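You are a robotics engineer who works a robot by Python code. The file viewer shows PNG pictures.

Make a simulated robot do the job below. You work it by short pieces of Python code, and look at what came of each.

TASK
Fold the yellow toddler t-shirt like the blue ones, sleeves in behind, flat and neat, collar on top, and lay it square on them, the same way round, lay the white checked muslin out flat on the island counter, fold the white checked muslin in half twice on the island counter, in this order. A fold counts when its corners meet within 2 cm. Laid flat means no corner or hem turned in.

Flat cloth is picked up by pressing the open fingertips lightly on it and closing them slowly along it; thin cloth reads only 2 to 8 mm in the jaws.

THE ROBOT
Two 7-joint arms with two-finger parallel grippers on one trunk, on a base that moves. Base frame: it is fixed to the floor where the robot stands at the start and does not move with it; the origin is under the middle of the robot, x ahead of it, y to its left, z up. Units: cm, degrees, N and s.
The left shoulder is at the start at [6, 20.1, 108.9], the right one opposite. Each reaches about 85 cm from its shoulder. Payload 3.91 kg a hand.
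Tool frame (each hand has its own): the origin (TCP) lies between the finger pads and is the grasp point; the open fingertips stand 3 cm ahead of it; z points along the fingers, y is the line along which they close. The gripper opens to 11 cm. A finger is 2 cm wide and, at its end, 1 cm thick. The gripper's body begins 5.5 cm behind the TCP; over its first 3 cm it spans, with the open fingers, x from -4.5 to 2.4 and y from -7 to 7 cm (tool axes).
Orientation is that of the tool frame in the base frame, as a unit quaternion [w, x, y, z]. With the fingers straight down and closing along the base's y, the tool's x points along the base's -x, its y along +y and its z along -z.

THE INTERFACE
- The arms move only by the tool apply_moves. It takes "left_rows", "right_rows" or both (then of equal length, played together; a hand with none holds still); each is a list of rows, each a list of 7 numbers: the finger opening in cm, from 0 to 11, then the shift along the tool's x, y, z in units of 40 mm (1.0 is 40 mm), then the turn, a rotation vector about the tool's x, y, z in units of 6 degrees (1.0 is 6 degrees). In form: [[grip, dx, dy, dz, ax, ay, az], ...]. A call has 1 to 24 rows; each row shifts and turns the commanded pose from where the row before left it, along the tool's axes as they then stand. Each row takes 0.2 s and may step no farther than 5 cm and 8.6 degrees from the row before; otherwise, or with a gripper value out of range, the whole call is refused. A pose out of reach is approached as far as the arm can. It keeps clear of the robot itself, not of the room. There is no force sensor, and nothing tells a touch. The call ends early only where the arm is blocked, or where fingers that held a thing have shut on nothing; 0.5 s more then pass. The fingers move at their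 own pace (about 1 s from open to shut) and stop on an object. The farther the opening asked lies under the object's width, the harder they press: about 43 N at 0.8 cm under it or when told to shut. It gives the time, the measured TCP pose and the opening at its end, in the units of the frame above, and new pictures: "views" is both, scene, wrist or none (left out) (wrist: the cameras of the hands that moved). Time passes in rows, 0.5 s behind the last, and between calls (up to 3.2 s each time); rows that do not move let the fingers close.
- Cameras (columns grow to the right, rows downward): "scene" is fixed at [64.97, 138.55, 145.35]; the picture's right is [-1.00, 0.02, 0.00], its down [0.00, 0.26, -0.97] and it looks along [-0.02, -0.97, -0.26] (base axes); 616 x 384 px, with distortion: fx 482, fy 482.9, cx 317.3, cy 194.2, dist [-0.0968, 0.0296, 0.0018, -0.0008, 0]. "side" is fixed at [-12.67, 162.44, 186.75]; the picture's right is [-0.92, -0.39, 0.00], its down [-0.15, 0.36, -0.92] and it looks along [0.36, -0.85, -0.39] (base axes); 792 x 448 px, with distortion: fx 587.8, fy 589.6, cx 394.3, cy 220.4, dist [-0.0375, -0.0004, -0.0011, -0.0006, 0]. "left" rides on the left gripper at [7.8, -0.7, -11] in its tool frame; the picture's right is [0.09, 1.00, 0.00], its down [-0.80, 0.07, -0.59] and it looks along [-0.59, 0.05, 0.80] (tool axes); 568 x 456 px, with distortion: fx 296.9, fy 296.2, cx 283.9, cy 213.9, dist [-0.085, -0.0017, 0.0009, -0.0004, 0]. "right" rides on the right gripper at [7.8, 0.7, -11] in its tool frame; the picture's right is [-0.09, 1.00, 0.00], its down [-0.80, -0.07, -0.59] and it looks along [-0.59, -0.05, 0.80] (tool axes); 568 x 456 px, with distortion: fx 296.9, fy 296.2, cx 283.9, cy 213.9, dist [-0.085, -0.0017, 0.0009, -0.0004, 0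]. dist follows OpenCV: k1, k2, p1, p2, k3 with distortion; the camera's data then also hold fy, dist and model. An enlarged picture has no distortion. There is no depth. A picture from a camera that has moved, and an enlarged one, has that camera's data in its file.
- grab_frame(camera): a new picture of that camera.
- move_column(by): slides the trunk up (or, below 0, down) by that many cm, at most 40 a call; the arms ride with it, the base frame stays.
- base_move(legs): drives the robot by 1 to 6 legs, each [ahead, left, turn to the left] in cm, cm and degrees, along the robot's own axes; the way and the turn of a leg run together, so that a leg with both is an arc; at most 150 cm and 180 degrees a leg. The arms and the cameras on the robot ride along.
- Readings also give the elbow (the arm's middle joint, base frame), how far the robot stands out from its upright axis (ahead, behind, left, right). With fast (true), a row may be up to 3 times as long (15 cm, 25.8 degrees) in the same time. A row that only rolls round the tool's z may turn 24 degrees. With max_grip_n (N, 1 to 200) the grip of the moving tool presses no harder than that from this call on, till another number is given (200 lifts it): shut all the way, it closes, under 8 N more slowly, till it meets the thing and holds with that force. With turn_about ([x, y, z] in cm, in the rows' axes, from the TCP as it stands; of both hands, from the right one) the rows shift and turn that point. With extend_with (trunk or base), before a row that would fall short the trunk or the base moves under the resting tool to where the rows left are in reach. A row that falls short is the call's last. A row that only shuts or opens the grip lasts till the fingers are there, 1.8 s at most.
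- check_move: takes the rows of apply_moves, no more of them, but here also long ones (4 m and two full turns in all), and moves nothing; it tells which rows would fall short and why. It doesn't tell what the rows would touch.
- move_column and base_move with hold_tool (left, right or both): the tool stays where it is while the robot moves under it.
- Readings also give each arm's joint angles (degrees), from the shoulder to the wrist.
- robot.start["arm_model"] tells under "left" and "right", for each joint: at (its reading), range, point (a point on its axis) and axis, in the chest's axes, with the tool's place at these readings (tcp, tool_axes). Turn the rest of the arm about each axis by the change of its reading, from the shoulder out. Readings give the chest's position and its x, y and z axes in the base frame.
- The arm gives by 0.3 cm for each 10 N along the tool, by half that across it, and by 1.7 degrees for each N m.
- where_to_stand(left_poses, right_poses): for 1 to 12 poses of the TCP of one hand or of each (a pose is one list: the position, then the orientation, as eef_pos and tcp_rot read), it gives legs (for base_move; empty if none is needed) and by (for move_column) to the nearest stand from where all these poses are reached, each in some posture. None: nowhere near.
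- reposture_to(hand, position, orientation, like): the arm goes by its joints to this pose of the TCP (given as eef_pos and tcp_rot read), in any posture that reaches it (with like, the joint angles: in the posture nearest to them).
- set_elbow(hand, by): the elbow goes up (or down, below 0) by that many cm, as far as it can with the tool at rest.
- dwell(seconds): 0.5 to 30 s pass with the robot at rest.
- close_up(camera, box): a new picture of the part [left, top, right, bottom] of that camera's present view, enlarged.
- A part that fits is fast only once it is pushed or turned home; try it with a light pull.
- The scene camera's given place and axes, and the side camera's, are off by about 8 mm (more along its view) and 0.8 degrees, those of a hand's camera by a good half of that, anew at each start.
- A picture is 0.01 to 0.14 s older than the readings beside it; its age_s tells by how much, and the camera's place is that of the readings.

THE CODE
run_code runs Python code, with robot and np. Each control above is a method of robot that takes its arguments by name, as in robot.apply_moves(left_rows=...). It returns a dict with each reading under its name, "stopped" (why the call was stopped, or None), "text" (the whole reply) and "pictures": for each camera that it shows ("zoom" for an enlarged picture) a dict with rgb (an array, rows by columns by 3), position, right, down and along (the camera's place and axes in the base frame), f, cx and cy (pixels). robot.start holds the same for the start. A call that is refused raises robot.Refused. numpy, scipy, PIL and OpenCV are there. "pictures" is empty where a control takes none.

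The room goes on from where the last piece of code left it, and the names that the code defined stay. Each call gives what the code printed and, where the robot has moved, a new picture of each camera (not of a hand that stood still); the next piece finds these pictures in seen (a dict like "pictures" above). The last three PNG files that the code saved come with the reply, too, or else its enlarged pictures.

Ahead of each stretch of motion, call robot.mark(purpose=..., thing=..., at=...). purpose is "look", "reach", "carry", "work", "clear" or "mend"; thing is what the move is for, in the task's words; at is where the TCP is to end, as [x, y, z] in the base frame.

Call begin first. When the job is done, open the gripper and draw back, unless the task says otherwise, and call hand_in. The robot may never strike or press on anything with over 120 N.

Request:
begin()

```text
The code runs in /workdir/runs/start0.
time_s: 0.0
left_eef_pos: [36.41, 9.91, 119.93]
left_tcp_rot: [0.001, 0.0, 1.0, 0.0]
left_gripper_width: 11.02
left_joint angles: [-35.1, 10.3, -1.2, 92.7, -16.4, 88.4, 36.0]
left_elbow: [11.0, 28.3, 141.3]
right_eef_pos: [37.77, -23.62, 124.74]
right_tcp_rot: [0.0, 0.0, 1.0, 0.001]
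right_gripper_width: 11.02
right_joint angles: [2.4, 3.2, 19.8, 83.9, -20.3, 98.7, 15.4]
right_elbow: [7.9, -31.8, 140.6]
trunk travel left (down, up): [-53.3, 5.7]
robot x, y, heading: [0.2, -0.12, 0.3]
stands out: [42.0, 29.0, 36.0, 39.0]
chest position: [0.13, -0.03, 108.85]
chest axes: [[1.0, 0.0, -0.0012], [0.0, 1.0, 0.0003], [0.0012, -0.0003, 1.0]]
at 0 s; pictures: scene, right, left, side
```

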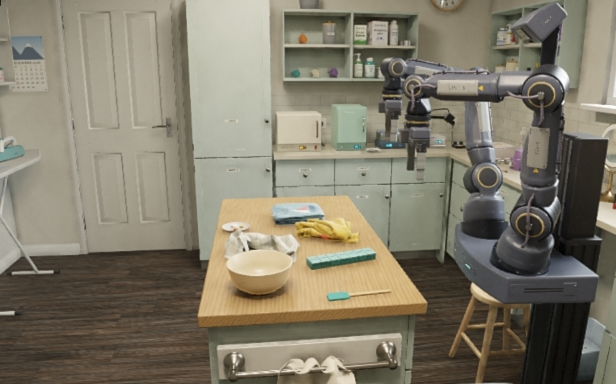

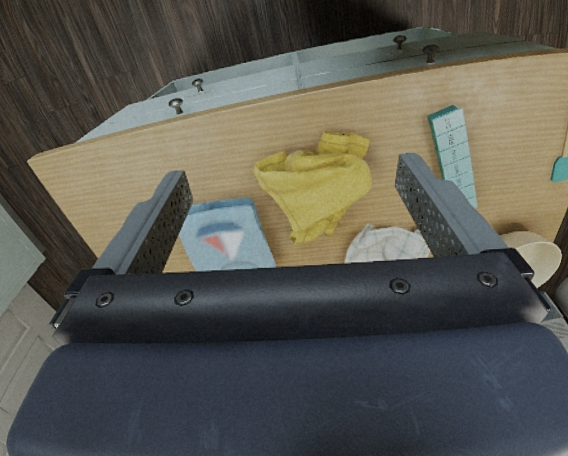

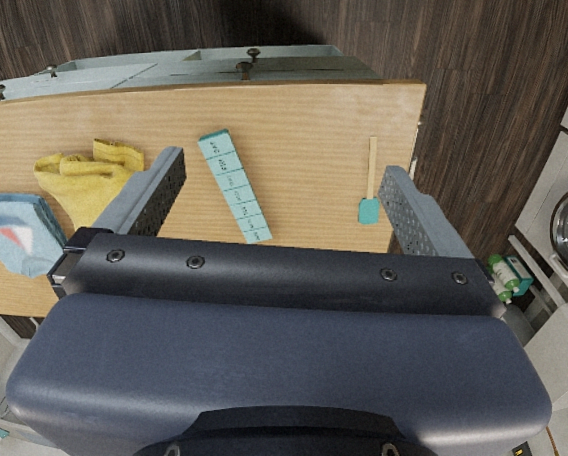

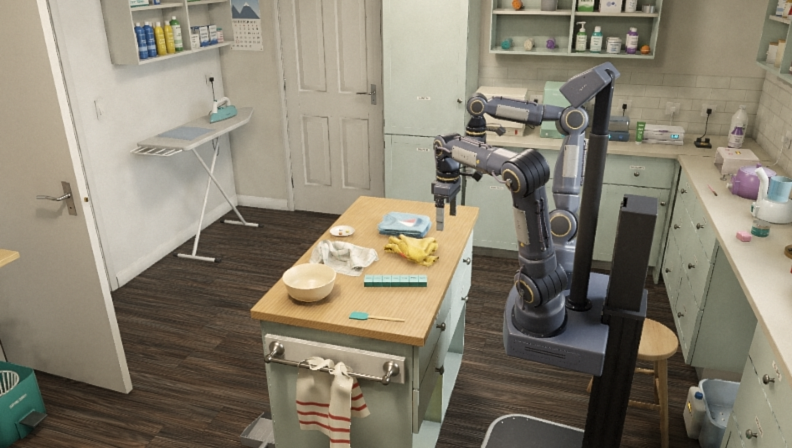

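```python
import numpy as np, cv2, json
from PIL import Image
print(robot.start.keys())
print(robot.start['arm_model'])
for k,v in robot.start['pictures'].items():
    print(k,{a:b for a,b in v.items() if a!='rgb'})
r=robot.close_up(camera='scene',box=[190,180,440,336])
print(r['text'])
Image.fromarray(r['pictures']['zoom']['rgb']).save('a.png')
print({a:b for a,b in r['pictures']['zoom'].items() if a!='rgb'})
r=robot.close_up(camera='side',box=[240,185,500,355])
Image.fromarray(r['pictures']['zoom']['rgb']).save('b.png')
print({a:b for a,b in r['pictures']['zoom'].items() if a!='rgb'})
r=robot.close_up(camera='right',box=[160,110,440,290])
Image.fromarray(r['pictures']['zoom']['rgb']).save('c.png')
```

```text
dict_keys(['stopped', 'text', 'time_s', 'left_eef_pos', 'left_tcp_rot', 'left_gripper_width', 'left_joint angles', 'left_elbow', 'right_eef_pos', 'right_tcp_rot', 'right_gripper_width', 'right_joint angles', 'right_elbow', 'trunk travel left (down, up)', 'robot x, y, heading', 'stands out', 'chest position', 'chest axes', 'pictures', 'arm_model'])
{'left': {'at': [-35.14, 10.34, -1.24, 92.71, -16.45, 88.38, 35.99], 'range': [[-129.0, 129.0], [-84.0, 118.0], [-147.0, 147.0], [2.0, 152.0], [-164.0, 164.0], [-115.0, 115.0], [-172.0, 172.0]], 'point': [[5.89, 14.65, -15.09], [5.87, 20.17, 0.02], [7.34, 22.61, 9.75], [10.79, 28.3, 32.46], [18.87, 22.44, 32.21], [36.03, 9.97, 31.68], [36.06, 9.98, 24.68]], 'axis': [[-0.0011, 0.3432, 0.9393], [0.5759, 0.7681, -0.2799], [-0.1457, -0.2405, -0.9597], [0.5584, 0.7807, -0.2805], [-0.8089, 0.5874, 0.0249], [0.5877, 0.8091, 0.0027], [-0.0043, -0.0002, 1.0]], 'slides': [False, False, False, False, False, False, False], 'tcp': [36.12, 9.98, 11.18], 'tool_axes': [[-1.0, 0.0001, -0.0043], [0.0001, 1.0, 0.0002], [0.0043, 0.0002, -1.0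]]}, 'right': {'at': [2.37, 3.19, 19.84, 83.92, -20.34, 98.74, 15.43], 'range': [[-129.0, 129.0], [-84.0, 118.0], [-147.0, 147.0], [2.0, 152.0], [-164.0, 164.0], [-115.0, 115.0], [-172.0, 172.0]], 'point': [[5.89, -14.59, -15.08], [5.87, -20.11, 0.04], [6.42, -23.6, 9.54], [7.71, -31.74, 31.72], [17.22, -29.13, 33.25], [37.43, -23.57, 36.52], [37.44, -23.56, 29.52]], 'axis': [[0.0011, 0.3426, -0.9395], [0.0409, 0.9387, 0.3424], [0.0544, -0.3443, 0.9373], [-0.3002, 0.8896, 0.3442], [0.9527, 0.2619, 0.154], [-0.2652, 0.9642, 0.0008], [0.0018, 0.0013, -1.0]], 'slides': [False, False, False, False, False, False, False], 'tcp': [37.47, -23.55, 16.02], 'tool_axes': [[-1.0, 0.0009, -0.0018], [0.0009, 1.0, 0.0013], [0.0018, 0.0013, -1.0]]}}
scene {'position': array([ 64.97, 138.55, 145.35]), 'right': array([-0.9999,  0.0173,  0.    ]), 'down': array([ 0.0044,  0.2568, -0.9665]), 'along': array([-0.0167, -0.9663, -0.2568]), 'f': 482.0, 'cx': 317.3, 'cy': 194.2, 'fy': 482.9, 'dist': array([-0.0968,  0.0296,  0.0018, -0.0008,  0.    ]), 'model': 'radial', 'age_s': 0.094}
right {'position': array([ 30.01, -22.97, 135.71]), 'right': array([ 0.0883,  0.996 , -0.0012]), 'down': array([ 0.8018, -0.0704,  0.5935]), 'along': array([ 0.591 , -0.0534, -0.8049]), 'f': 296.9, 'cx': 283.9, 'cy': 213.9, 'fy': 296.2, 'dist': array([-0.085 , -0.0017,  0.0009, -0.0004,  0.    ]), 'model': 'radial', 'age_s': 0.035}
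left {'position': array([ 28.63,   9.18, 130.9 ]), 'right': array([-0.0886,  0.996 , -0.0021]), 'down': array([0.8004, 0.0724, 0.5951]), 'along': array([ 0.593 ,  0.051 , -0.8037]), 'f': 296.9, 'cx': 283.9, 'cy': 213.9, 'fy': 296.2, 'dist': array([-0.085 , -0.0017,  0.0009, -0.0004,  0.    ]), 'model': 'radial', 'age_s': 0.053}
side {'position': array([-12.67, 162.44, 186.75]), 'right': array([-0.92 , -0.392,  0.   ]), 'down': array([-0.1546,  0.3628, -0.919 ]), 'along': array([ 0.3603, -0.8454, -0.3943]), 'f': 587.8, 'cx': 394.3, 'cy': 220.4, 'fy': 589.6, 'dist': array([-0.0375, -0.0004, -0.0011, -0.0006,  0.    ]), 'model': 'radial', 'age_s': 0.064}
2.43 times; it has an f, cx and cy of its own
{'position': array([ 64.97, 138.55, 145.35]), 'right': array([-0.9999,  0.0173,  0.    ]), 'down': array([ 0.0044,  0.2568, -0.9665]), 'along': array([-0.0167, -0.9663, -0.2568]), 'f': 1171.8, 'cx': 313.3, 'cy': 35.6, 'age_s': 0.094}
{'position': array([-12.67, 162.44, 186.75]), 'right': array([-0.92 , -0.392,  0.   ]), 'down': array([-0.1546,  0.3628, -0.919 ]), 'along': array([ 0.3603, -0.8454, -0.3943]), 'f': 1544.1, 'cx': 460.0, 'cy': 92.6, 'age_s': 0.064}
at 0 s; pictures: a.png, b.png, c.png
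```

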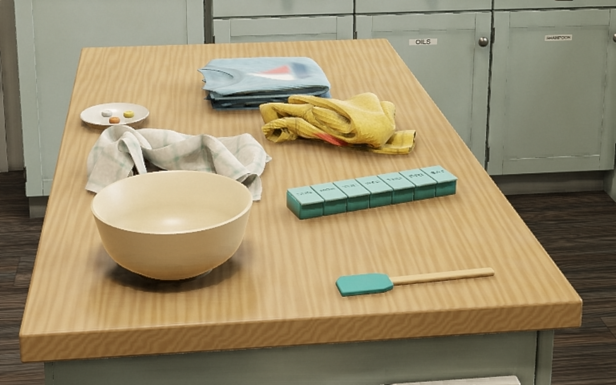

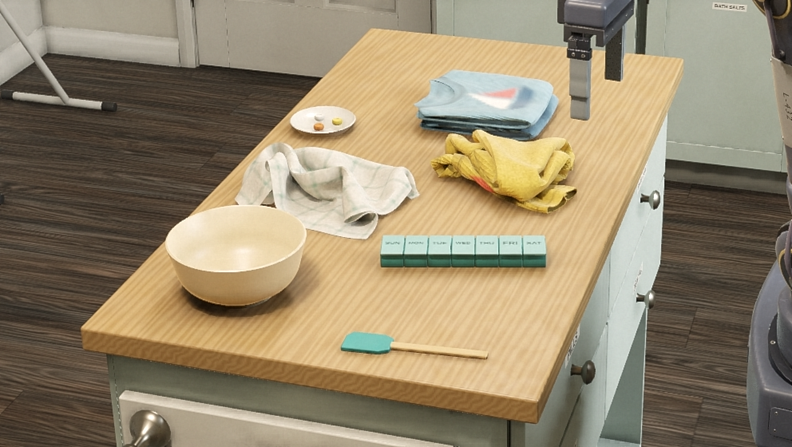

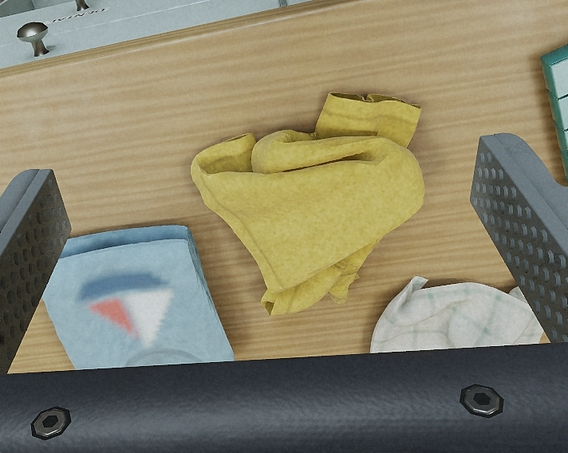

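```python
from scipy.spatial.transform import Rotation as R
def camK(p):
    return np.array([[p['f'],0,p['cx']],[0,p.get('fy',p['f']),p['cy']],[0,0,1.]]), np.array(p.get('dist',np.zeros(5)),float)
def camR(p):
    M=np.array([p['right'],p['down'],p['along']],float)
    u,s,vt=np.linalg.svd(M); return u@vt
def ray(p,uv):
    K,d=camK(p)
    n=cv2.undistortPointsIter(np.array([[uv]],float),K,d,None,None,(3,50,1e-9))[0,0]
    v=camR(p).T@np.array([n[0],n[1],1]); return np.array(p['position'],float), v/np.linalg.norm(v)
def onz(p,uv,z):
    o,v=ray(p,uv); return o+v*(z-o[2])/v[2]
def proj(p,P):
    P=np.array(P,float).reshape(-1,3)
    K,d=camK(p); c=(P-p['position'])@camR(p).T
    x=c[:,0]/c[:,2]; y=c[:,1]/c[:,2]; r2=x*x+y*y
    k=1+d[0]*r2+d[1]*r2**2+d[4]*r2**3
    xd=x*k+2*d[2]*x*y+d[3]*(r2+2*x*x); yd=y*k+d[2]*(r2+2*y*y)+2*d[3]*x*y
    out=np.stack([K[0,0]*xd+K[0,2],K[1,1]*yd+K[1,2]],1)
    out[(c[:,2]<=0)|(r2>2.6)]=-1e4
    return out
def tri(*obs):
    A=np.zeros((3,3));b=np.zeros(3);rs=[]
    for p,uv in obs:
        o,v=ray(p,uv);M=np.eye(3)-np.outer(v,v);A+=M;b+=M@o;rs.append((o,M))
    X=np.linalg.solve(A,b); return X.round(2),[round(float(np.linalg.norm(M@(X-o))),2) for o,M in rs]
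S0=robot.start['pictures']
zs=robot.close_up(camera='scene',box=[190,180,440,336])['pictures']['zoom']
zd=robot.close_up(camera='side',box=[240,185,500,355])['pictures']['zoom']
print('near-left corner',tri((zs,(582,300)),(zd,(538,403)),(S0['left'],(426,83))))
print('far-left',tri((zs,(19,334)),(zd,(81,327))))
print('near-right',tri((zs,(388,39)),(zd,(684,58)),(S0['right'],(27,160))))
print('far-right',tri((zs,(83,47)),(zd,(371,29))))
print('spat end',tri((zs,(494,272)),(zd,(487,355)),(S0['left'],(373,137))))
```

```text
near-left corner (array([35.37, 29.15, 88.6 ]), [0.61, 0.68, 0.34])
far-left (array([92.58, 32.58, 86.67]), [0.18, 0.18])
near-right (array([ 47.31, -72.58,  89.25]), [0.71, 1.04, 0.47])
far-right (array([103.7 , -69.84,  87.95]), [0.04, 0.04])
spat end (array([43.64, 23.55, 89.21]), [0.75, 0.74, 0.38])
at 0 s; pictures: 005_zoom.png, 006_zoom.png
```

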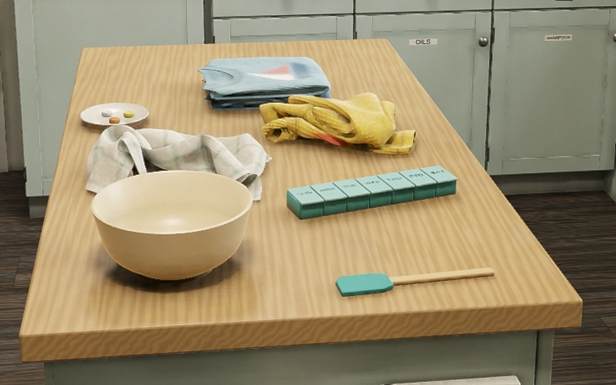

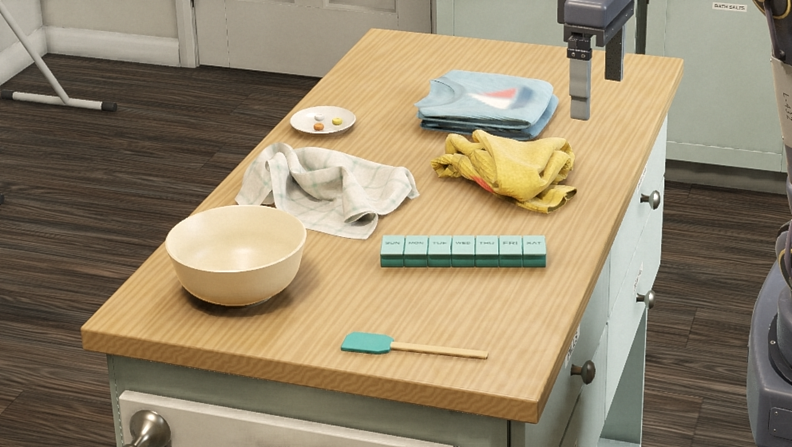

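```python
ZT=88.5
def ortho(p,z=None,xr=(28,112),yr=(-80,40),s=8,grid=True):
    # image: up = +x, left = +y
    z=ZT if z is None else z
    W=int((yr[1]-yr[0])*s);H=int((xr[1]-xr[0])*s)
    yy=yr[1]-(np.arange(W)+.5)/s; xx=xr[1]-(np.arange(H)+.5)/s
    X,Y=np.meshgrid(xx,yy,indexing='ij')
    uv=proj(p,np.stack([X.ravel(),Y.ravel(),np.full(X.size,z)],1)).astype(np.float32)
    im=cv2.remap(p['rgb'],uv[:,0].reshape(H,W),uv[:,1].reshape(H,W),cv2.INTER_CUBIC)
    if grid:
        ov=im.copy()
        st=10 if s<12 else 5
        for x in range(int(np.ceil(xr[0]/st))*st,int(xr[1])+1,st):
            r=int((xr[1]-x)*s); cv2.line(ov,(0,r),(W,r),(255,0,0),1)
        for y in range(int(np.ceil(yr[0]/st))*st,int(yr[1])+1,st):
            c=int((yr[1]-y)*s); cv2.line(ov,(c,0),(c,H),(255,0,0),1)
        im=cv2.addWeighted(im,.72,ov,.28,0)
        for x in range(int(np.ceil(xr[0]/st))*st,int(xr[1])+1,st):
            r=int((xr[1]-x)*s); cv2.putText(im,str(x),(2,r-2),0,.45,(255,0,255),1)
        for y in range(int(np.ceil(yr[0]/st))*st,int(yr[1])+1,st):
            c=int((yr[1]-y)*s); cv2.putText(im,str(y),(c+2,12),0,.45,(255,0,255),1)
    return im
def save(im,n): Image.fromarray(im).save(n)
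save(ortho(zd),'a.png'); save(ortho(S0['right']),'b.png'); save(ortho(S0['left']),'c.png')
```

```text
at 0 s; pictures: a.png, b.png, c.png
```

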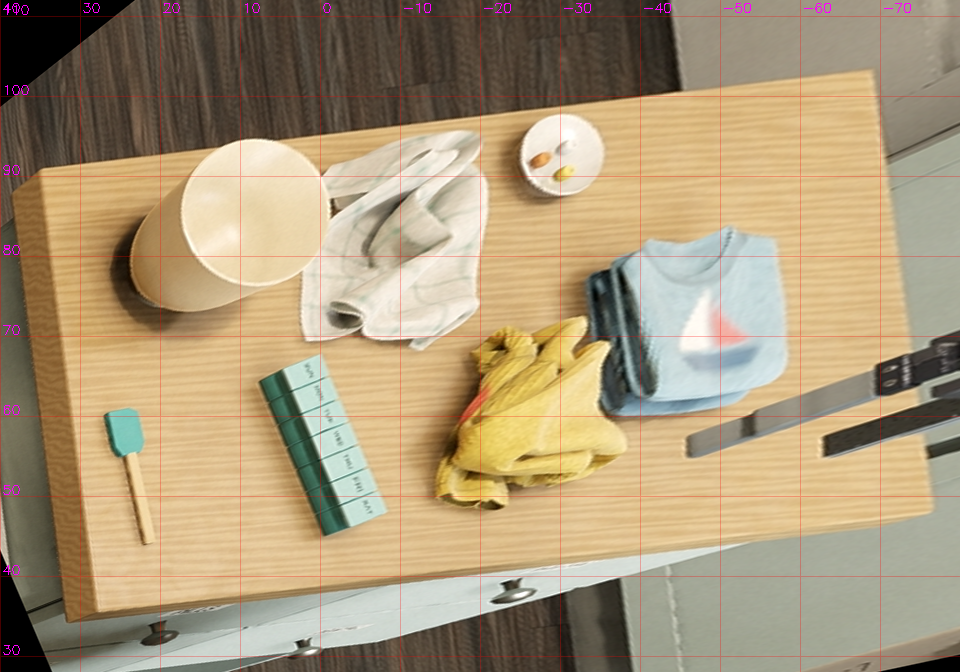

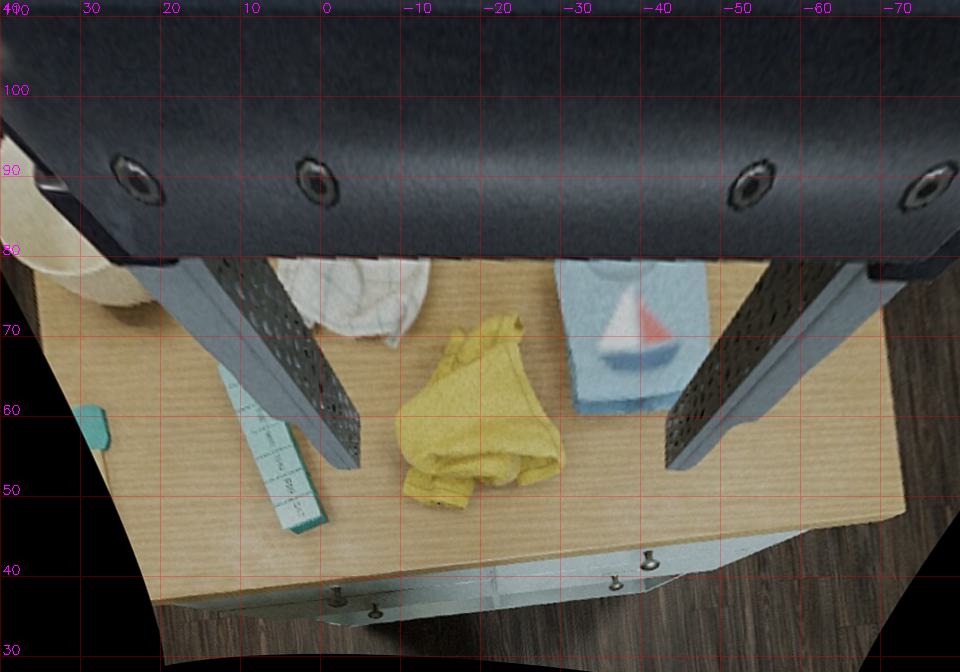

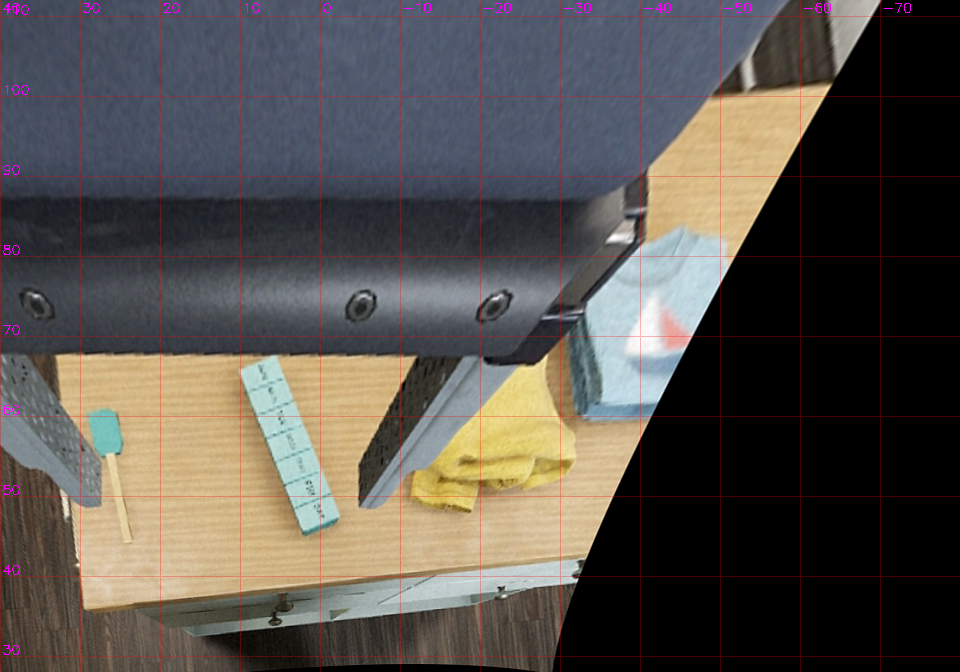

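```python
z1=robot.close_up(camera='side',box=[370,200,450,245])['pictures']['zoom']
z2=robot.close_up(camera='scene',box=[262,190,365,254])['pictures']['zoom']
z3=robot.close_up(camera='right',box=[170,185,290,281])['pictures']['zoom']
save(z1['rgb'],'a.png');save(z2['rgb'],'b.png');save(z3['rgb'],'c.png')
```

```text
at 0 s; pictures: a.png, b.png, c.png
```

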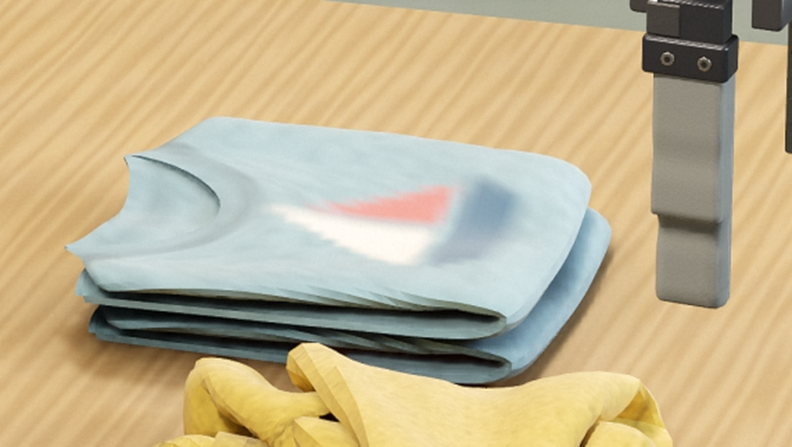

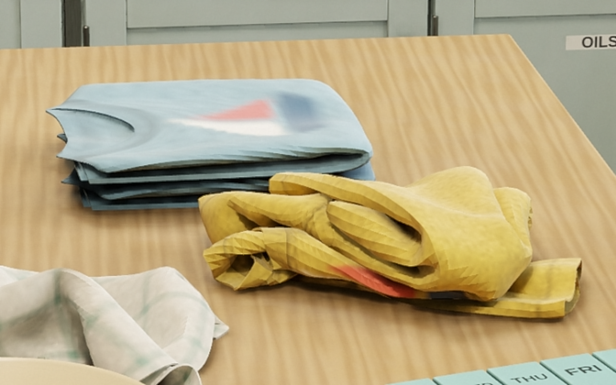

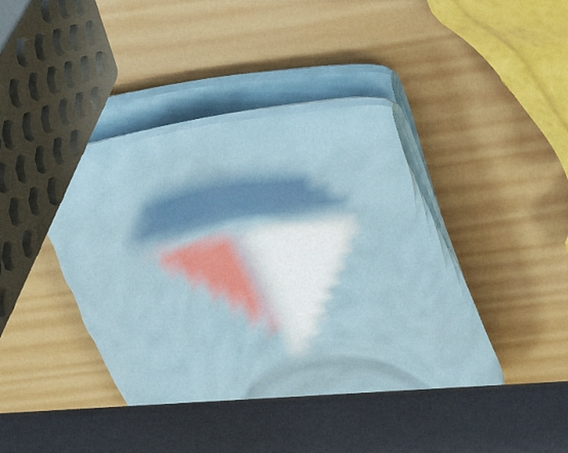

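```python
z1=robot.close_up(camera='side',box=[400,150,532,225])['pictures']['zoom']
z2=robot.close_up(camera='scene',box=[360,110,488,190])['pictures']['zoom']
z3=robot.close_up(camera='side',box=[400,250,750,448])['pictures']['zoom']
def tool_pts(r,h):
    p=np.array(r[h+'_eef_pos']);q=r[h+'_tcp_rot'];M=R.from_quat([q[1],q[2],q[3],q[0]]).as_matrix()
    w=r[h+'_gripper_width']/2
    return np.array([p+M@np.array([sx,sy*(w+o),3]) for sy in(-1,1) for sx,o in((-1,0),(1,0),(1,1),(-1,1))])
def draw(p,P,col=(255,0,0)):
    im=p['rgb'].copy()
    for u,v in proj(p,P):
        if abs(u)<5000: cv2.circle(im,(int(round(u)),int(round(v))),2,col,-1)
    return im
P=np.vstack([tool_pts(robot.start,'left'),tool_pts(robot.start,'right')])
save(draw(z1,P),'a.png');save(draw(z2,P),'b.png');save(z3['rgb'],'c.png')
print(P.round(1)); print(proj(z1,P).round()); print(proj(z2,P).round())
```

```text
[[ 37.4   4.4 116.9]
 [ 35.4   4.4 116.9]
 [ 35.4   3.4 116.9]
 [ 37.4   3.4 116.9]
 [ 37.4  15.4 116.9]
 [ 35.4  15.4 116.9]
 [ 35.4  16.4 116.9]
 [ 37.4  16.4 116.9]
 [ 38.8 -29.1 121.7]
 [ 36.8 -29.1 121.7]
 [ 36.8 -30.1 121.7]
 [ 38.8 -30.1 121.7]
 [ 38.8 -18.1 121.8]
 [ 36.8 -18.1 121.8]
 [ 36.8 -17.1 121.8]
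 [ 38.8 -17.1 121.8]]
[[278. 402.]
 [315. 408.]
 [321. 401.]
 [284. 395.]
 [206. 483.]
 [245. 490.]
 [238. 498.]
 [199. 491.]
 [439. 119.]
 [473. 123.]
 [477. 118.]
 [444. 114.]
 [385. 175.]
 [419. 180.]
 [414. 185.]
 [380. 181.]]
[[216. 286.]
 [248. 286.]
 [245. 283.]
 [212. 283.]
 [254. 327.]
 [290. 327.]
 [294. 331.]
 [258. 331.]
 [113. 130.]
 [139. 130.]
 [137. 128.]
 [111. 128.]
 [136. 152.]
 [165. 152.]
 [168. 154.]
 [139. 154.]]
at 0 s; pictures: a.png, b.png, c.png
```

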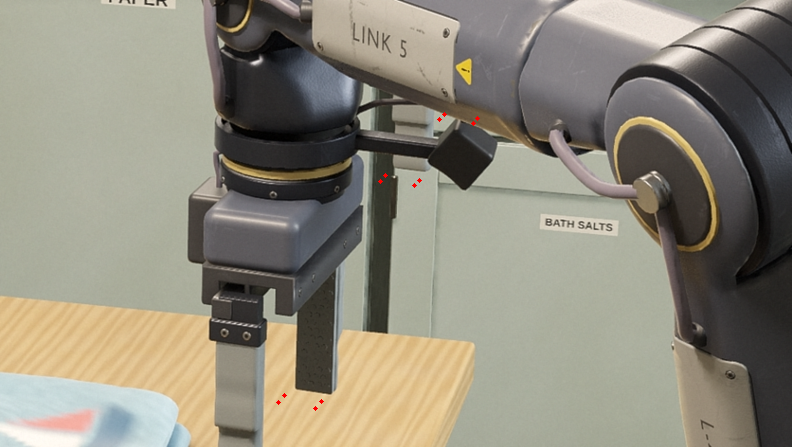

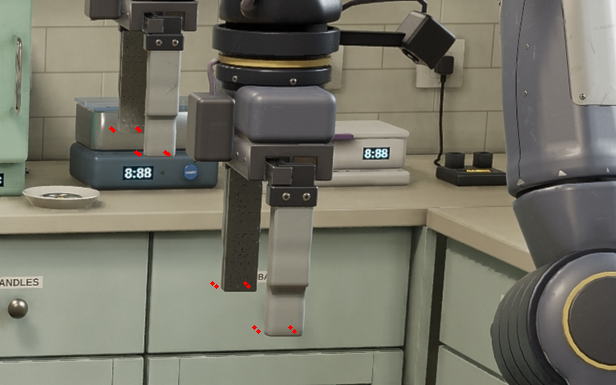

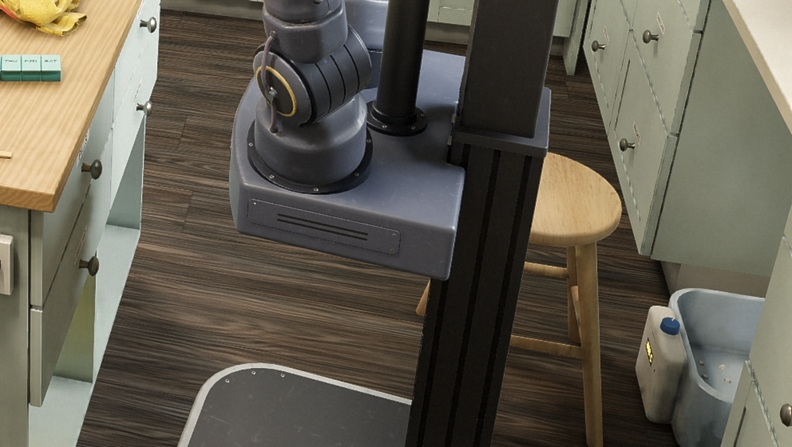

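```python
zl=robot.close_up(camera='left',box=[170,70,440,286])['pictures']['zoom']
zr=robot.close_up(camera='right',box=[160,90,490,250])['pictures']['zoom']
def up(im,k=2): return cv2.resize(im,None,fx=k,fy=k,interpolation=cv2.INTER_CUBIC)
save(up(draw(zl,tool_pts(robot.start,'left'))),'a.png');save(up(draw(zr,tool_pts(robot.start,'right'))),'b.png')
print(proj(zl,tool_pts(robot.start,'left'))*2); print(proj(zr,tool_pts(robot.start,'right'))*2)
zd2=robot.close_up(camera='side',box=[335,250,467,325])['pictures']['zoom']
save(zd2['rgb'],'c.png')
```

```text
[[ 70.84442451 488.88624581]
 [ 53.01462626 352.62880896]
 [-27.51285177 346.00644035]
 [ -3.72609149 483.17986772]
 [862.52910827 549.46852925]
 [905.47454684 422.73287723]
 [979.79336723 428.84466212]
 [931.74793778 554.76537891]]
[[108.58420027 559.93821764]
 [ 74.24529267 456.73212031]
 [ 13.84401265 461.54536586]
 [ 52.31699209 564.07551157]
 [754.02430786 512.4793952 ]
 [769.25807187 401.34807607]
 [835.12144323 396.09956844]
 [814.9992881  507.99594162]]
at 0 s; pictures: a.png, b.png, c.png
```

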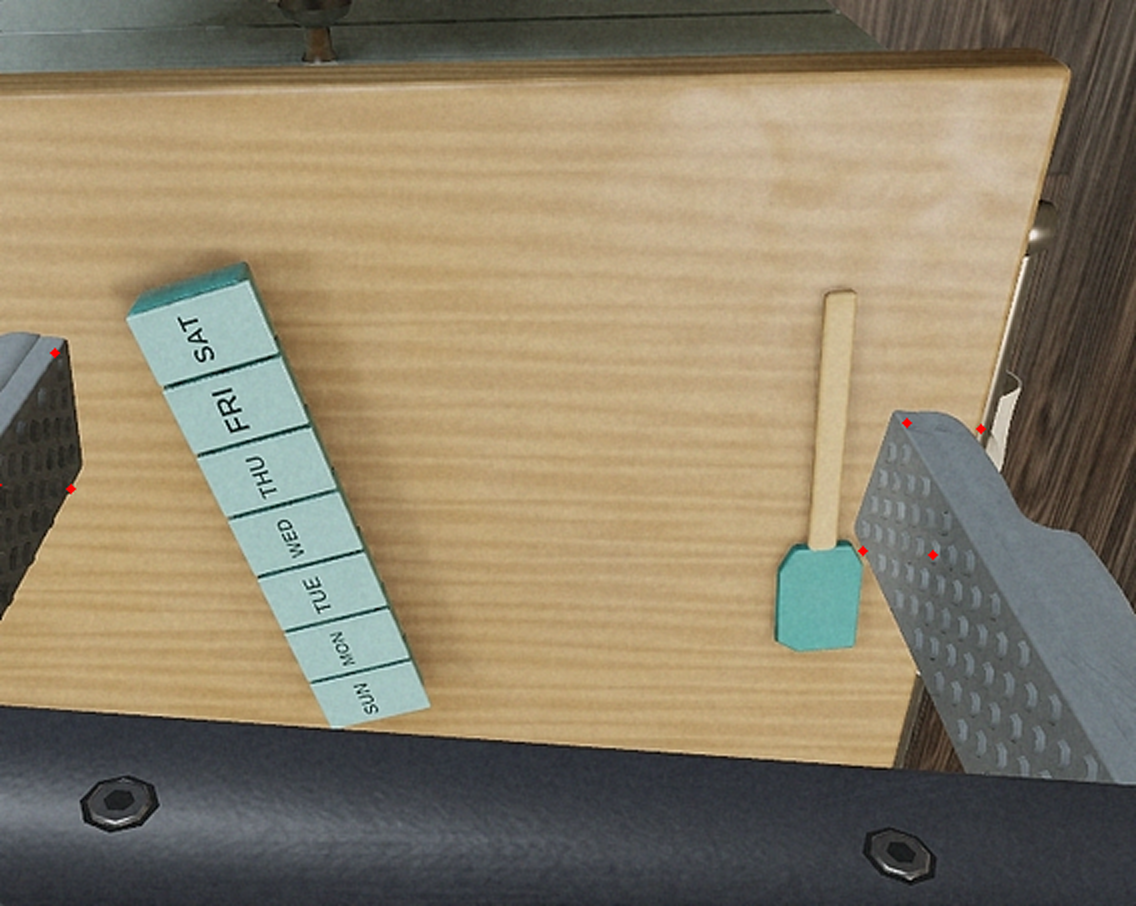

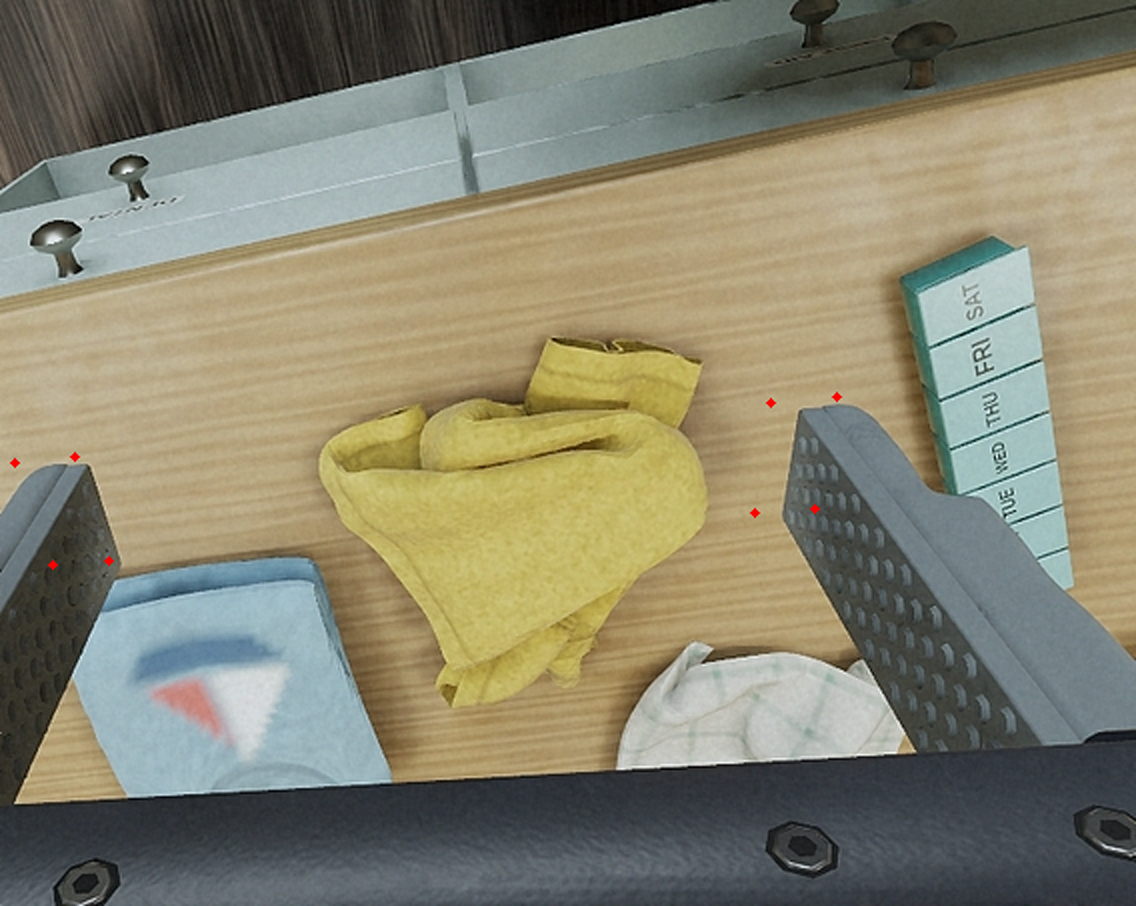

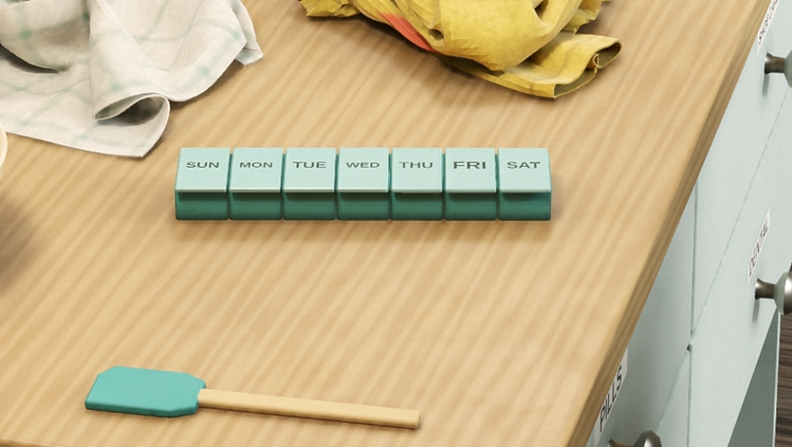

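```python
from scipy.optimize import least_squares
z1s=robot.close_up(camera='side',box=[400,150,532,225])['pictures']['zoom']
z2s=robot.close_up(camera='scene',box=[360,110,488,190])['pictures']['zoom']
def corr(p,c):
    # c: 3 shift in the camera's axes, 3 rotvec(deg) in the camera's axes
    M=camR(p); q=dict(p)
    q['position']=np.array(p['position'])+M.T@c[:3]
    M2=R.from_rotvec(np.radians(c[3:])).as_matrix().T@M
    q['right'],q['down'],q['along']=M2; return q
def TM(r,h):
    q=r[h+'_tcp_rot'];return np.array(r[h+'_eef_pos'],float),R.from_quat([q[1],q[2],q[3],q[0]]).as_matrix()
pl,Ml=TM(robot.start,'left');pr,Mr=TM(robot.start,'right')
h2=lambda a,b:(a/2-.25,b/2-.25)
known=[('left',zl,h2(66,340),pl+Ml@[1,-5.51,3]),('left',zl,h2(82,468),pl+Ml@[-1,-5.51,3]),('left',zl,h2(895,411),pl+Ml@[1,5.51,3]),('left',zl,h2(855,530),pl+Ml@[-1,5.51,3]),
('right',zr,h2(88,464),pr+Mr@[1,-5.51,3]),('right',zr,h2(121,568),pr+Mr@[-1,-5.51,3]),('right',zr,h2(801,408),pr+Mr@[1,5.51,3]),('right',zr,h2(784,515),pr+Mr@[-1,5.51,3]),
('side',z1s,(314,392),pl+Ml@[0,-5.51,3]),('side',z1s,(411,170),pr+Mr@[0,6.3,3]),('side',zd,(579,119),pl+Ml@[0,6.3,3]),
('scene',z2s,(238,291),pl+Ml@[0,-5.51,3]),('scene',z2s,(284,335),pl+Ml@[0,6.3,3]),('scene',z2s,(131,133),pr+Mr@[0,-5.51,3]),('scene',z2s,(160,156),pr+Mr@[0,6.3,3])]
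pts={'A':[('left',zl,h2(127,316)),('right',zr,h2(916,295)),('side',zd2,(548,148)),('scene',zs,(440,165))],
'B':[('left',zl,h2(249,280)),('right',zr,h2(1028,247)),('side',zd2,(551,190)),('scene',zs,(458,177))],
'C':[('left',zl,h2(333,727)),('side',zd2,(180,148)),('scene',zs,(287,189))],
'D':[('left',zl,h2(430,707)),('right',zr,h2(1074,586)),('side',zd2,(175,190)),('scene',zs,(301,203))],
'E':[('left',zl,h2(841,293)),('side',zd2,(419,414)),('scene',zs,(493,270))],
'F':[('right',zr,h2(701,362)),('side',zd2,(621,42)),('scene',zs,(416,130))],
'G':[('right',zr,h2(712,648)),('side',zd2,(262,55)),('scene',zs,(271,159))],
'K1':[('right',zr,h2(925,42)),('side',zd,(586,372))],
'K2':[('right',zr,h2(56,236)),('side',zd,(654,199))],
'nl':[('left',zl,h2(1070,72)),('scene',zs,(582,300)),('side',zd,(538,403))],
'fl':[('scene',zs,(19,334)),('side',zd,(81,327))],
'nr':[('scene',zs,(388,39)),('side',zd,(684,58)),('right',S0['right'],(27,160))],
'fr':[('scene',zs,(83,47)),('side',zd,(371,29))]}
cams=['scene','side','left','right'];names=list(pts)
x0=np.concatenate([np.zeros(24)]+[tri(*[(p,uv) for _,p,uv in pts[n]])[0] for n in names]+[[88.5]])
def res(x):
    C={c:x[6*i:6*i+6] for i,c in enumerate(cams)};Pn={n:x[24+3*i:27+3*i] for i,n in enumerate(names)};o=[]
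    for c in cams:
        s=1 if c in('scene','side') else .55
        o+=list(C[c]/(s*np.array([.5,.5,.9,.5,.5,.5])))
    for c,p,uv,X in known: o+=list((proj(corr(p,C[c]),X)[0]-uv)/2.0)
    for n in names:
        for c,p,uv in pts[n]: o+=list((proj(corr(p,C[c]),Pn[n])[0]-uv)/(1.5 if n in 'ABCDE' else 2))
    for n in('nl','fl','nr','fr'): o.append((Pn[n][2]-x[-1])/.1)
    for n in 'BCD': o.append((Pn[n][2]-Pn['A'][2])/.08)
    a=Pn['fl']-Pn['nl'];b=Pn['nr']-Pn['nl']
    o+=list((Pn['fr']-Pn['nl']-a-b)[:2]/.2);o.append(a@b/np.linalg.norm(b)/.2)
    return np.array(o)
sol=least_squares(res,x0,loss='soft_l1');x=sol.x
CAL={c:x[6*i:6*i+6] for i,c in enumerate(cams)}
print({k:v.round(2) for k,v in CAL.items()},x[-1],np.abs(sol.fun).max(),np.sqrt((sol.fun**2).mean()))
PN={n:x[24+3*i:27+3*i] for i,n in enumerate(names)}
for n in names: print(n,PN[n].round(2))
print(np.sqrt(np.diag(np.linalg.inv(sol.jac.T@sol.jac)))[-1])
```

```text
{'scene': array([-0.21, -0.1 ,  1.15,  0.05,  0.  , -0.22]), 'side': array([-0.27,  0.07, -0.42, -0.14, -0.19,  0.44]), 'left': array([-0.02,  0.2 , -0.46, -0.32,  0.05, -0.22]), 'right': array([-0.32, -0.13,  0.37,  0.06, -0.05,  0.04])} 88.80173852142673 16.47609129583259 1.5027648209424398
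A [46.7  -1.89 91.19]
B [44.92  2.53 91.21]
C [66.02  5.94 91.19]
D [64.24 10.32 91.17]
E [44.09 23.9  89.57]
F [ 47.96 -12.07  92.91]
G [67.88 -9.   89.65]
K1 [38.82  3.21 75.56]
K2 [ 44.48 -46.35  75.6 ]
nl [36.   29.65 88.79]
fl [91.42 36.   88.8 ]
nr [ 47.7  -72.63  88.81]
fr [103.1  -66.28  88.81]
0.21831656237283892
at 0 s; pictures: 016_zoom.png, 017_zoom.png
```

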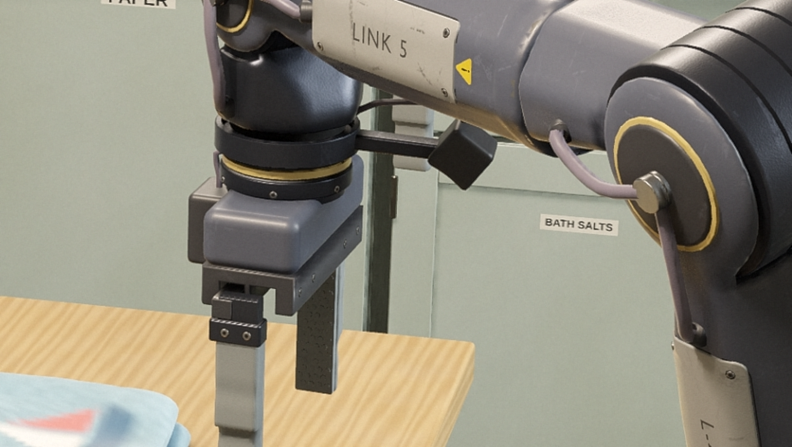

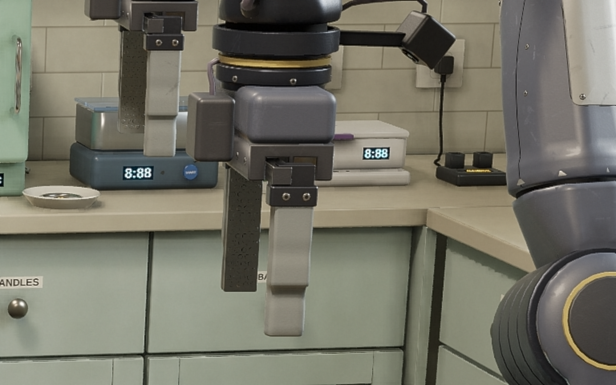

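```python
def report(x):
    C={c:x[6*i:6*i+6] for i,c in enumerate(cams)};Pn={n:x[24+3*i:27+3*i] for i,n in enumerate(names)}
    for c,p,uv,X in known: print(c,(proj(corr(p,C[c]),X)[0]-uv).round(1))
    for n in names: print(n,[(c,(proj(corr(p,C[c]),Pn[n])[0]-uv).round(1).tolist()) for c,p,uv in pts[n]])
report(x)
```

```text
left [ 0.5 -1.5]
left [0.5 1.2]
left [-0.1 -1.1]
left [-0.9  1.4]
right [-0.1 -0.5]
right [0.5 0.1]
right [-0.2 -1. ]
right [-0.5  2.2]
side [-1.1 -0. ]
side [ 1.3 -1.2]
side [0.  0.4]
scene [ 1.4 -0.4]
scene [-0.8  0.3]
scene [ 0.9 -0.6]
scene [-0.9  0.2]
A [('left', [-0.9, 0.2]), ('right', [0.8, -0.1]), ('side', [0.1, 0.5]), ('scene', [-0.8, 0.4])]
B [('left', [-0.3, -0.1]), ('right', [0.1, -0.4]), ('side', [-0.3, -0.3]), ('scene', [-0.2, 1.3])]
C [('left', [0.2, 1.3]), ('side', [0.7, 0.1]), ('scene', [-0.4, 0.5])]
D [('left', [0.7, 0.1]), ('right', [-0.2, 1.0]), ('side', [0.3, -0.7]), ('scene', [0.6, 0.9])]
E [('left', [0.1, 0.4]), ('side', [0.4, 0.8]), ('scene', [-0.5, -1.9])]
F [('right', [-1.2, -3.8]), ('side', [-33.0, 0.2]), ('scene', [5.2, -3.9])]
G [('right', [-0.8, -1.1]), ('side', [-1.4, 0.2]), ('scene', [2.2, -1.8])]
K1 [('right', [0.2, 0.9]), ('side', [1.3, 0.3])]
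K2 [('right', [0.2, 0.8]), ('side', [1.2, 0.2])]
nl [('left', [0.5, -1.5]), ('scene', [-1.3, 0.1]), ('side', [-1.3, -1.6])]
fl [('scene', [0.0, -0.0]), ('side', [0.1, -0.0])]
nr [('scene', [-0.4, 0.2]), ('side', [0.6, 1.2]), ('right', [-0.1, 0.5])]
fr [('scene', [-0.4, 1.6]), ('side', [0.4, -1.1])]
at 0 s; pictures: none, as the robot has not moved
```

```python
pts['F']=[pts['F'][0],pts['F'][2]]
sol=least_squares(res,x,loss='soft_l1');x=sol.x
CAL={c:x[6*i:6*i+6] for i,c in enumerate(cams)}
print({k:v.round(2) for k,v in CAL.items()},x[-1],np.abs(sol.fun).max())
PN={n:x[24+3*i:27+3*i] for i,n in enumerate(names)}
for n in names: print(n,PN[n].round(2))
ZT=float(x[-1])
def zoom(c,box): return corr(robot.close_up(camera=c,box=[int(b) for b in box])['pictures']['zoom'],CAL[c])
def grab(c): return corr(robot.grab_frame(camera=c)['pictures'][c],CAL[c])
SZ={'scene':(616,384),'side':(792,448),'left':(568,456),'right':(568,456)}
def zoom_at(c,P,half):
    p=grab(c);uv=proj(p,P)[0];d=np.linalg.norm(np.array(P)-p['position']);W,H=SZ[c]
    hw=max(half*p['f']/d,W/12);hh=hw*H/W
    hw=min(hw,W/2);hh=min(hh,H/2)
    u=np.clip(uv[0],hw,W-hw);v=np.clip(uv[1],hh,H-hh)
    return zoom(c,[u-hw,v-hh,u+hw,v+hh])
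y1=zoom_at('side',[60,-20,91],15);y2=zoom_at('scene',[60,-20,91],15);y3=zoom_at('right',[60,-20,91],15)
save(up(y1['rgb'],1.5),'a.png');save(up(y2['rgb'],2),'b.png');save(up(y3['rgb'],2),'c.png')
```

```text
{'scene': array([-0.2 , -0.13,  1.09,  0.03, -0.  , -0.22]), 'side': array([-0.35,  0.08, -0.48, -0.14, -0.17,  0.44]), 'left': array([-0.02,  0.2 , -0.46, -0.3 ,  0.04, -0.22]), 'right': array([-0.32, -0.14,  0.36,  0.03, -0.05,  0.04])} 88.77878981488631 1.3575472160720967
A [46.69 -1.9  91.19]
B [44.91  2.52 91.2 ]
C [66.01  5.93 91.18]
D [64.24 10.31 91.17]
E [44.08 23.9  89.55]
F [ 48.61 -11.8   92.4 ]
G [67.87 -9.   89.66]
K1 [38.83  3.2  75.56]
K2 [ 44.48 -46.35  75.62]
nl [36.   29.65 88.76]
fl [91.44 35.99 88.78]
nr [ 47.69 -72.68  88.79]
fr [103.12 -66.34  88.78]
at 0 s; pictures: a.png, b.png, c.png
```

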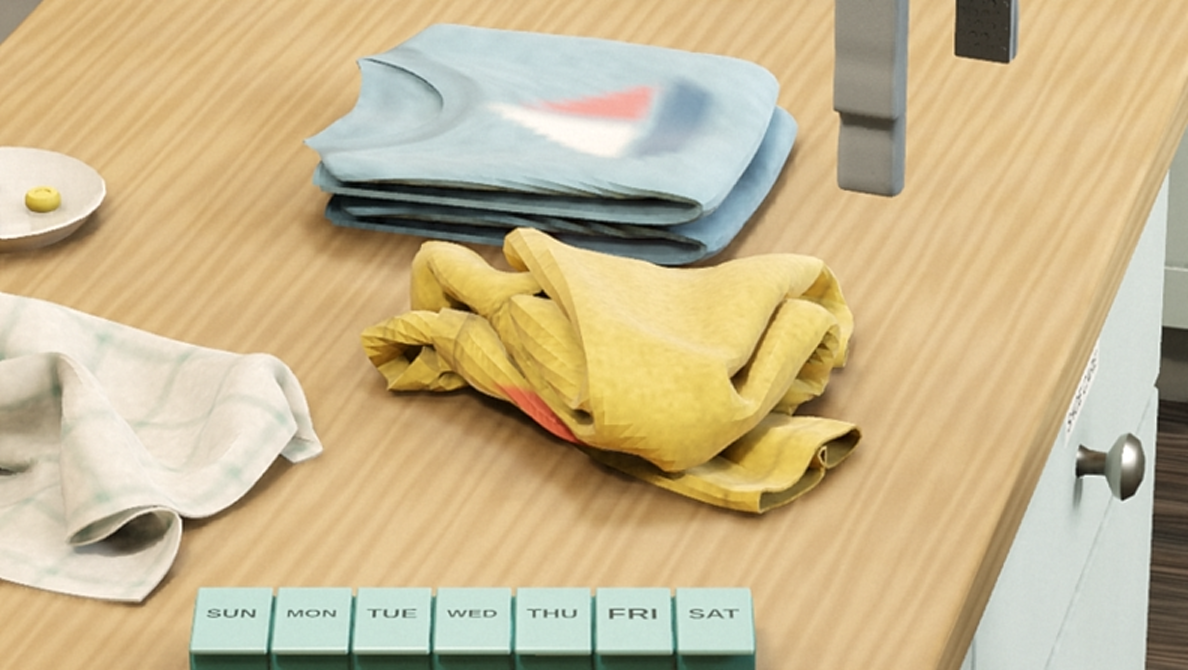

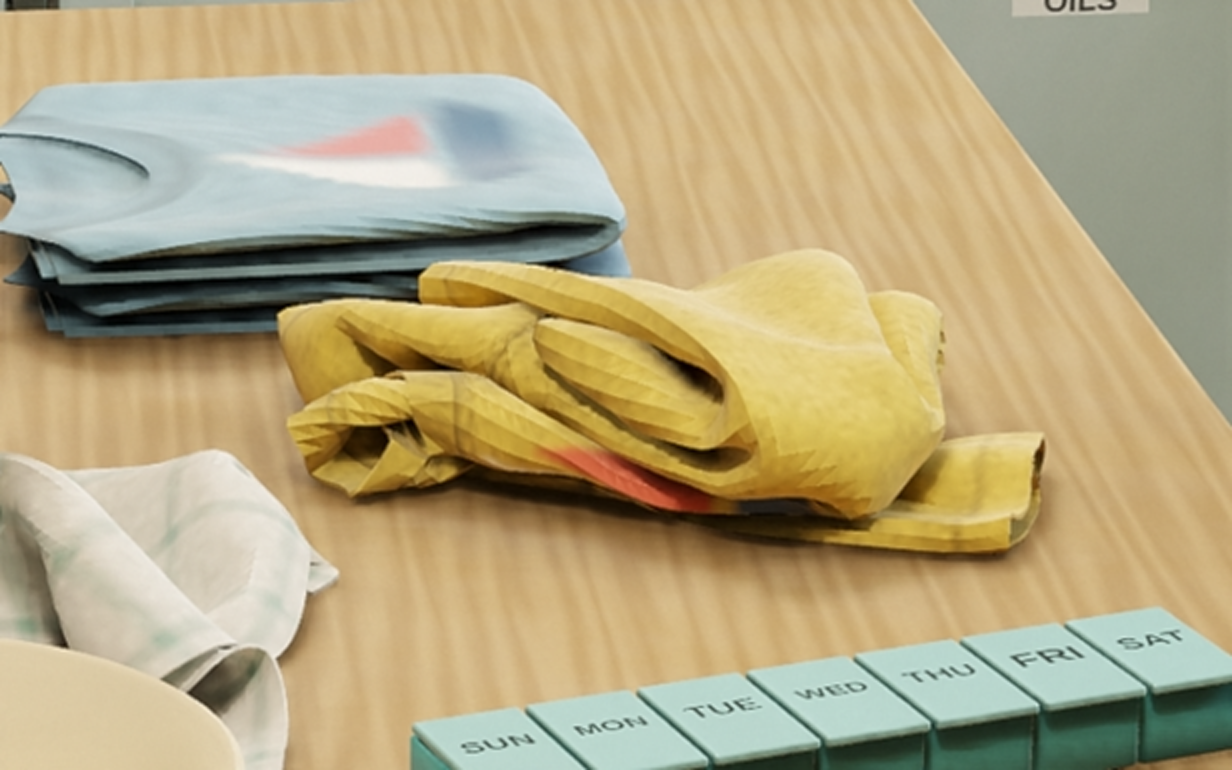

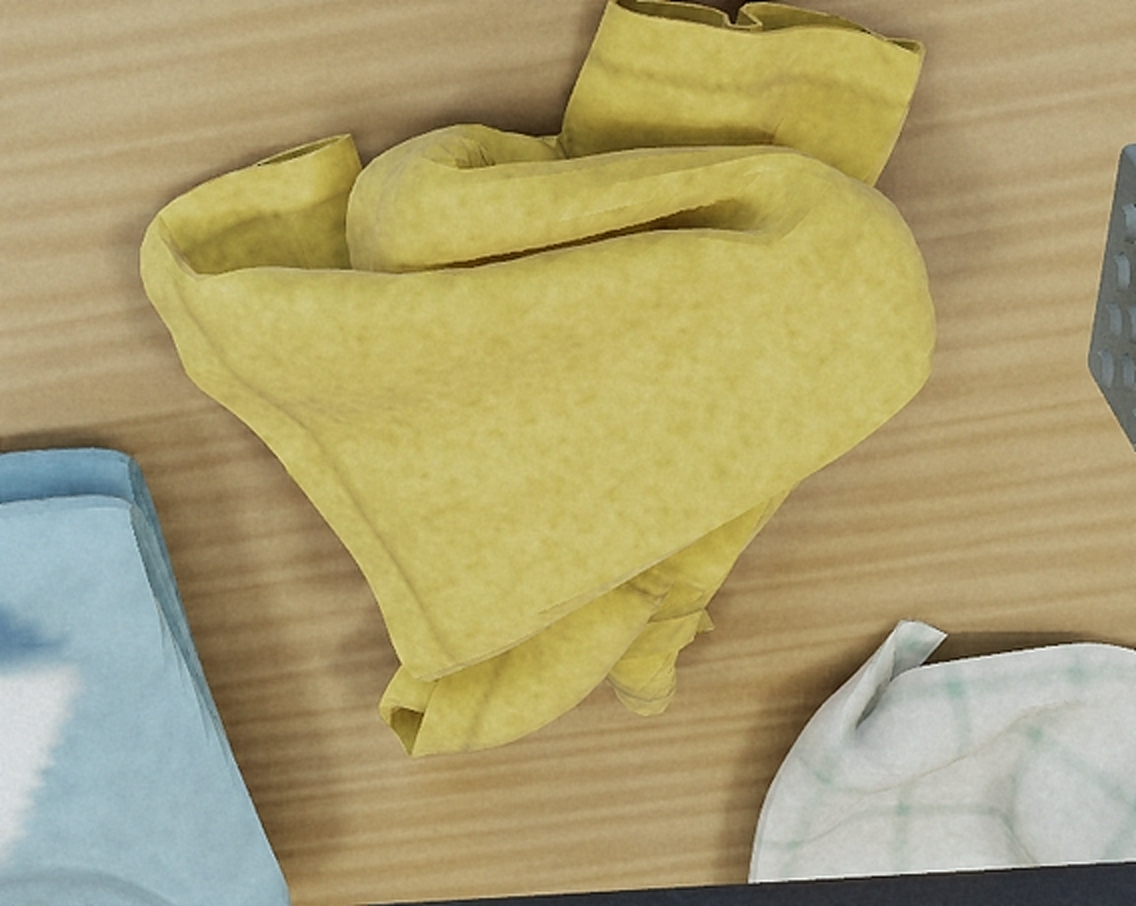

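```python
m1=zoom_at('side',[80,-6,90],15);m2=zoom_at('scene',[80,-6,90],15)
save(up(m1['rgb'],1.5),'a.png');save(up(m2['rgb'],2),'b.png')
sd=grab('side');sc=grab('scene');rc=grab('right');lc=grab('left')
save(np.vstack([up(sd['rgb'],1.5),cv2.resize(sc['rgb'],(1188,740))]),'c.png')
u2=lambda a,b,k:((a+.5)/k-.5,(b+.5)/k-.5)
print('H1',tri((y1,u2(510,235,1.5)),(y2,u2(422,270,2)),(y3,u2(425,680,2))))
print('sleeve2',tri((y1,u2(418,247,1.5)),(y2,u2(280,312,2)),(y3,u2(412,755,2))))
print('collar',tri((y1,u2(362,335,1.5)),(y2,u2(290,420,2)),(y3,u2(650,715,2))))
for z in (89,90,91): print('H2',onz(y3,u2(349,135,2),z), onz(y3,u2(260,163,2),z))
print('sleeve1',tri((y1,u2(762,493,1.5)),(y2,u2(1012,520,2)),(y3,u2(922,43,2))),tri((y1,u2(858,428,1.5)),(y2,u2(1044,433,2)),(y3,u2(612,0,2))))
print('blue neck pts',tri((y1,u2(305,143,1.5)),(zs and corr(zs,CAL['scene']),(202,87))),tri((y1,u2(358,59,1.5)),(corr(zs,CAL['scene']),(198,69))))
```

```text
H1 (array([ 65.8 , -24.21,  93.07]), [0.04, 0.13, 0.09])
sleeve2 (array([ 70.11, -24.77,  91.51]), [0.19, 0.17, 0.19])
collar (array([ 69.66, -17.61,  90.69]), [0.15, 0.14, 0.05])
H2 [ 51.07905981 -25.0413761   89.        ] [ 51.64020435 -27.36037375  89.        ]
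H2 [ 50.62606022 -25.00379151  90.        ] [ 51.17509449 -27.27274203  90.        ]
H2 [ 50.17306063 -24.96620692  91.        ] [ 50.70998464 -27.18511031  91.        ]
sleeve1 (array([ 49.56, -11.19,  90.14]), [0.08, 0.06, 0.13]) (array([ 47.97, -18.49,  89.97]), [0.16, 0.1, 0.19])
blue neck pts (array([ 78.97, -31.92,  92.11]), [0.15, 0.15]) (array([ 80.3 , -40.76,  92.42]), [0.06, 0.06])
at 0 s; pictures: a.png, b.png, c.png
```

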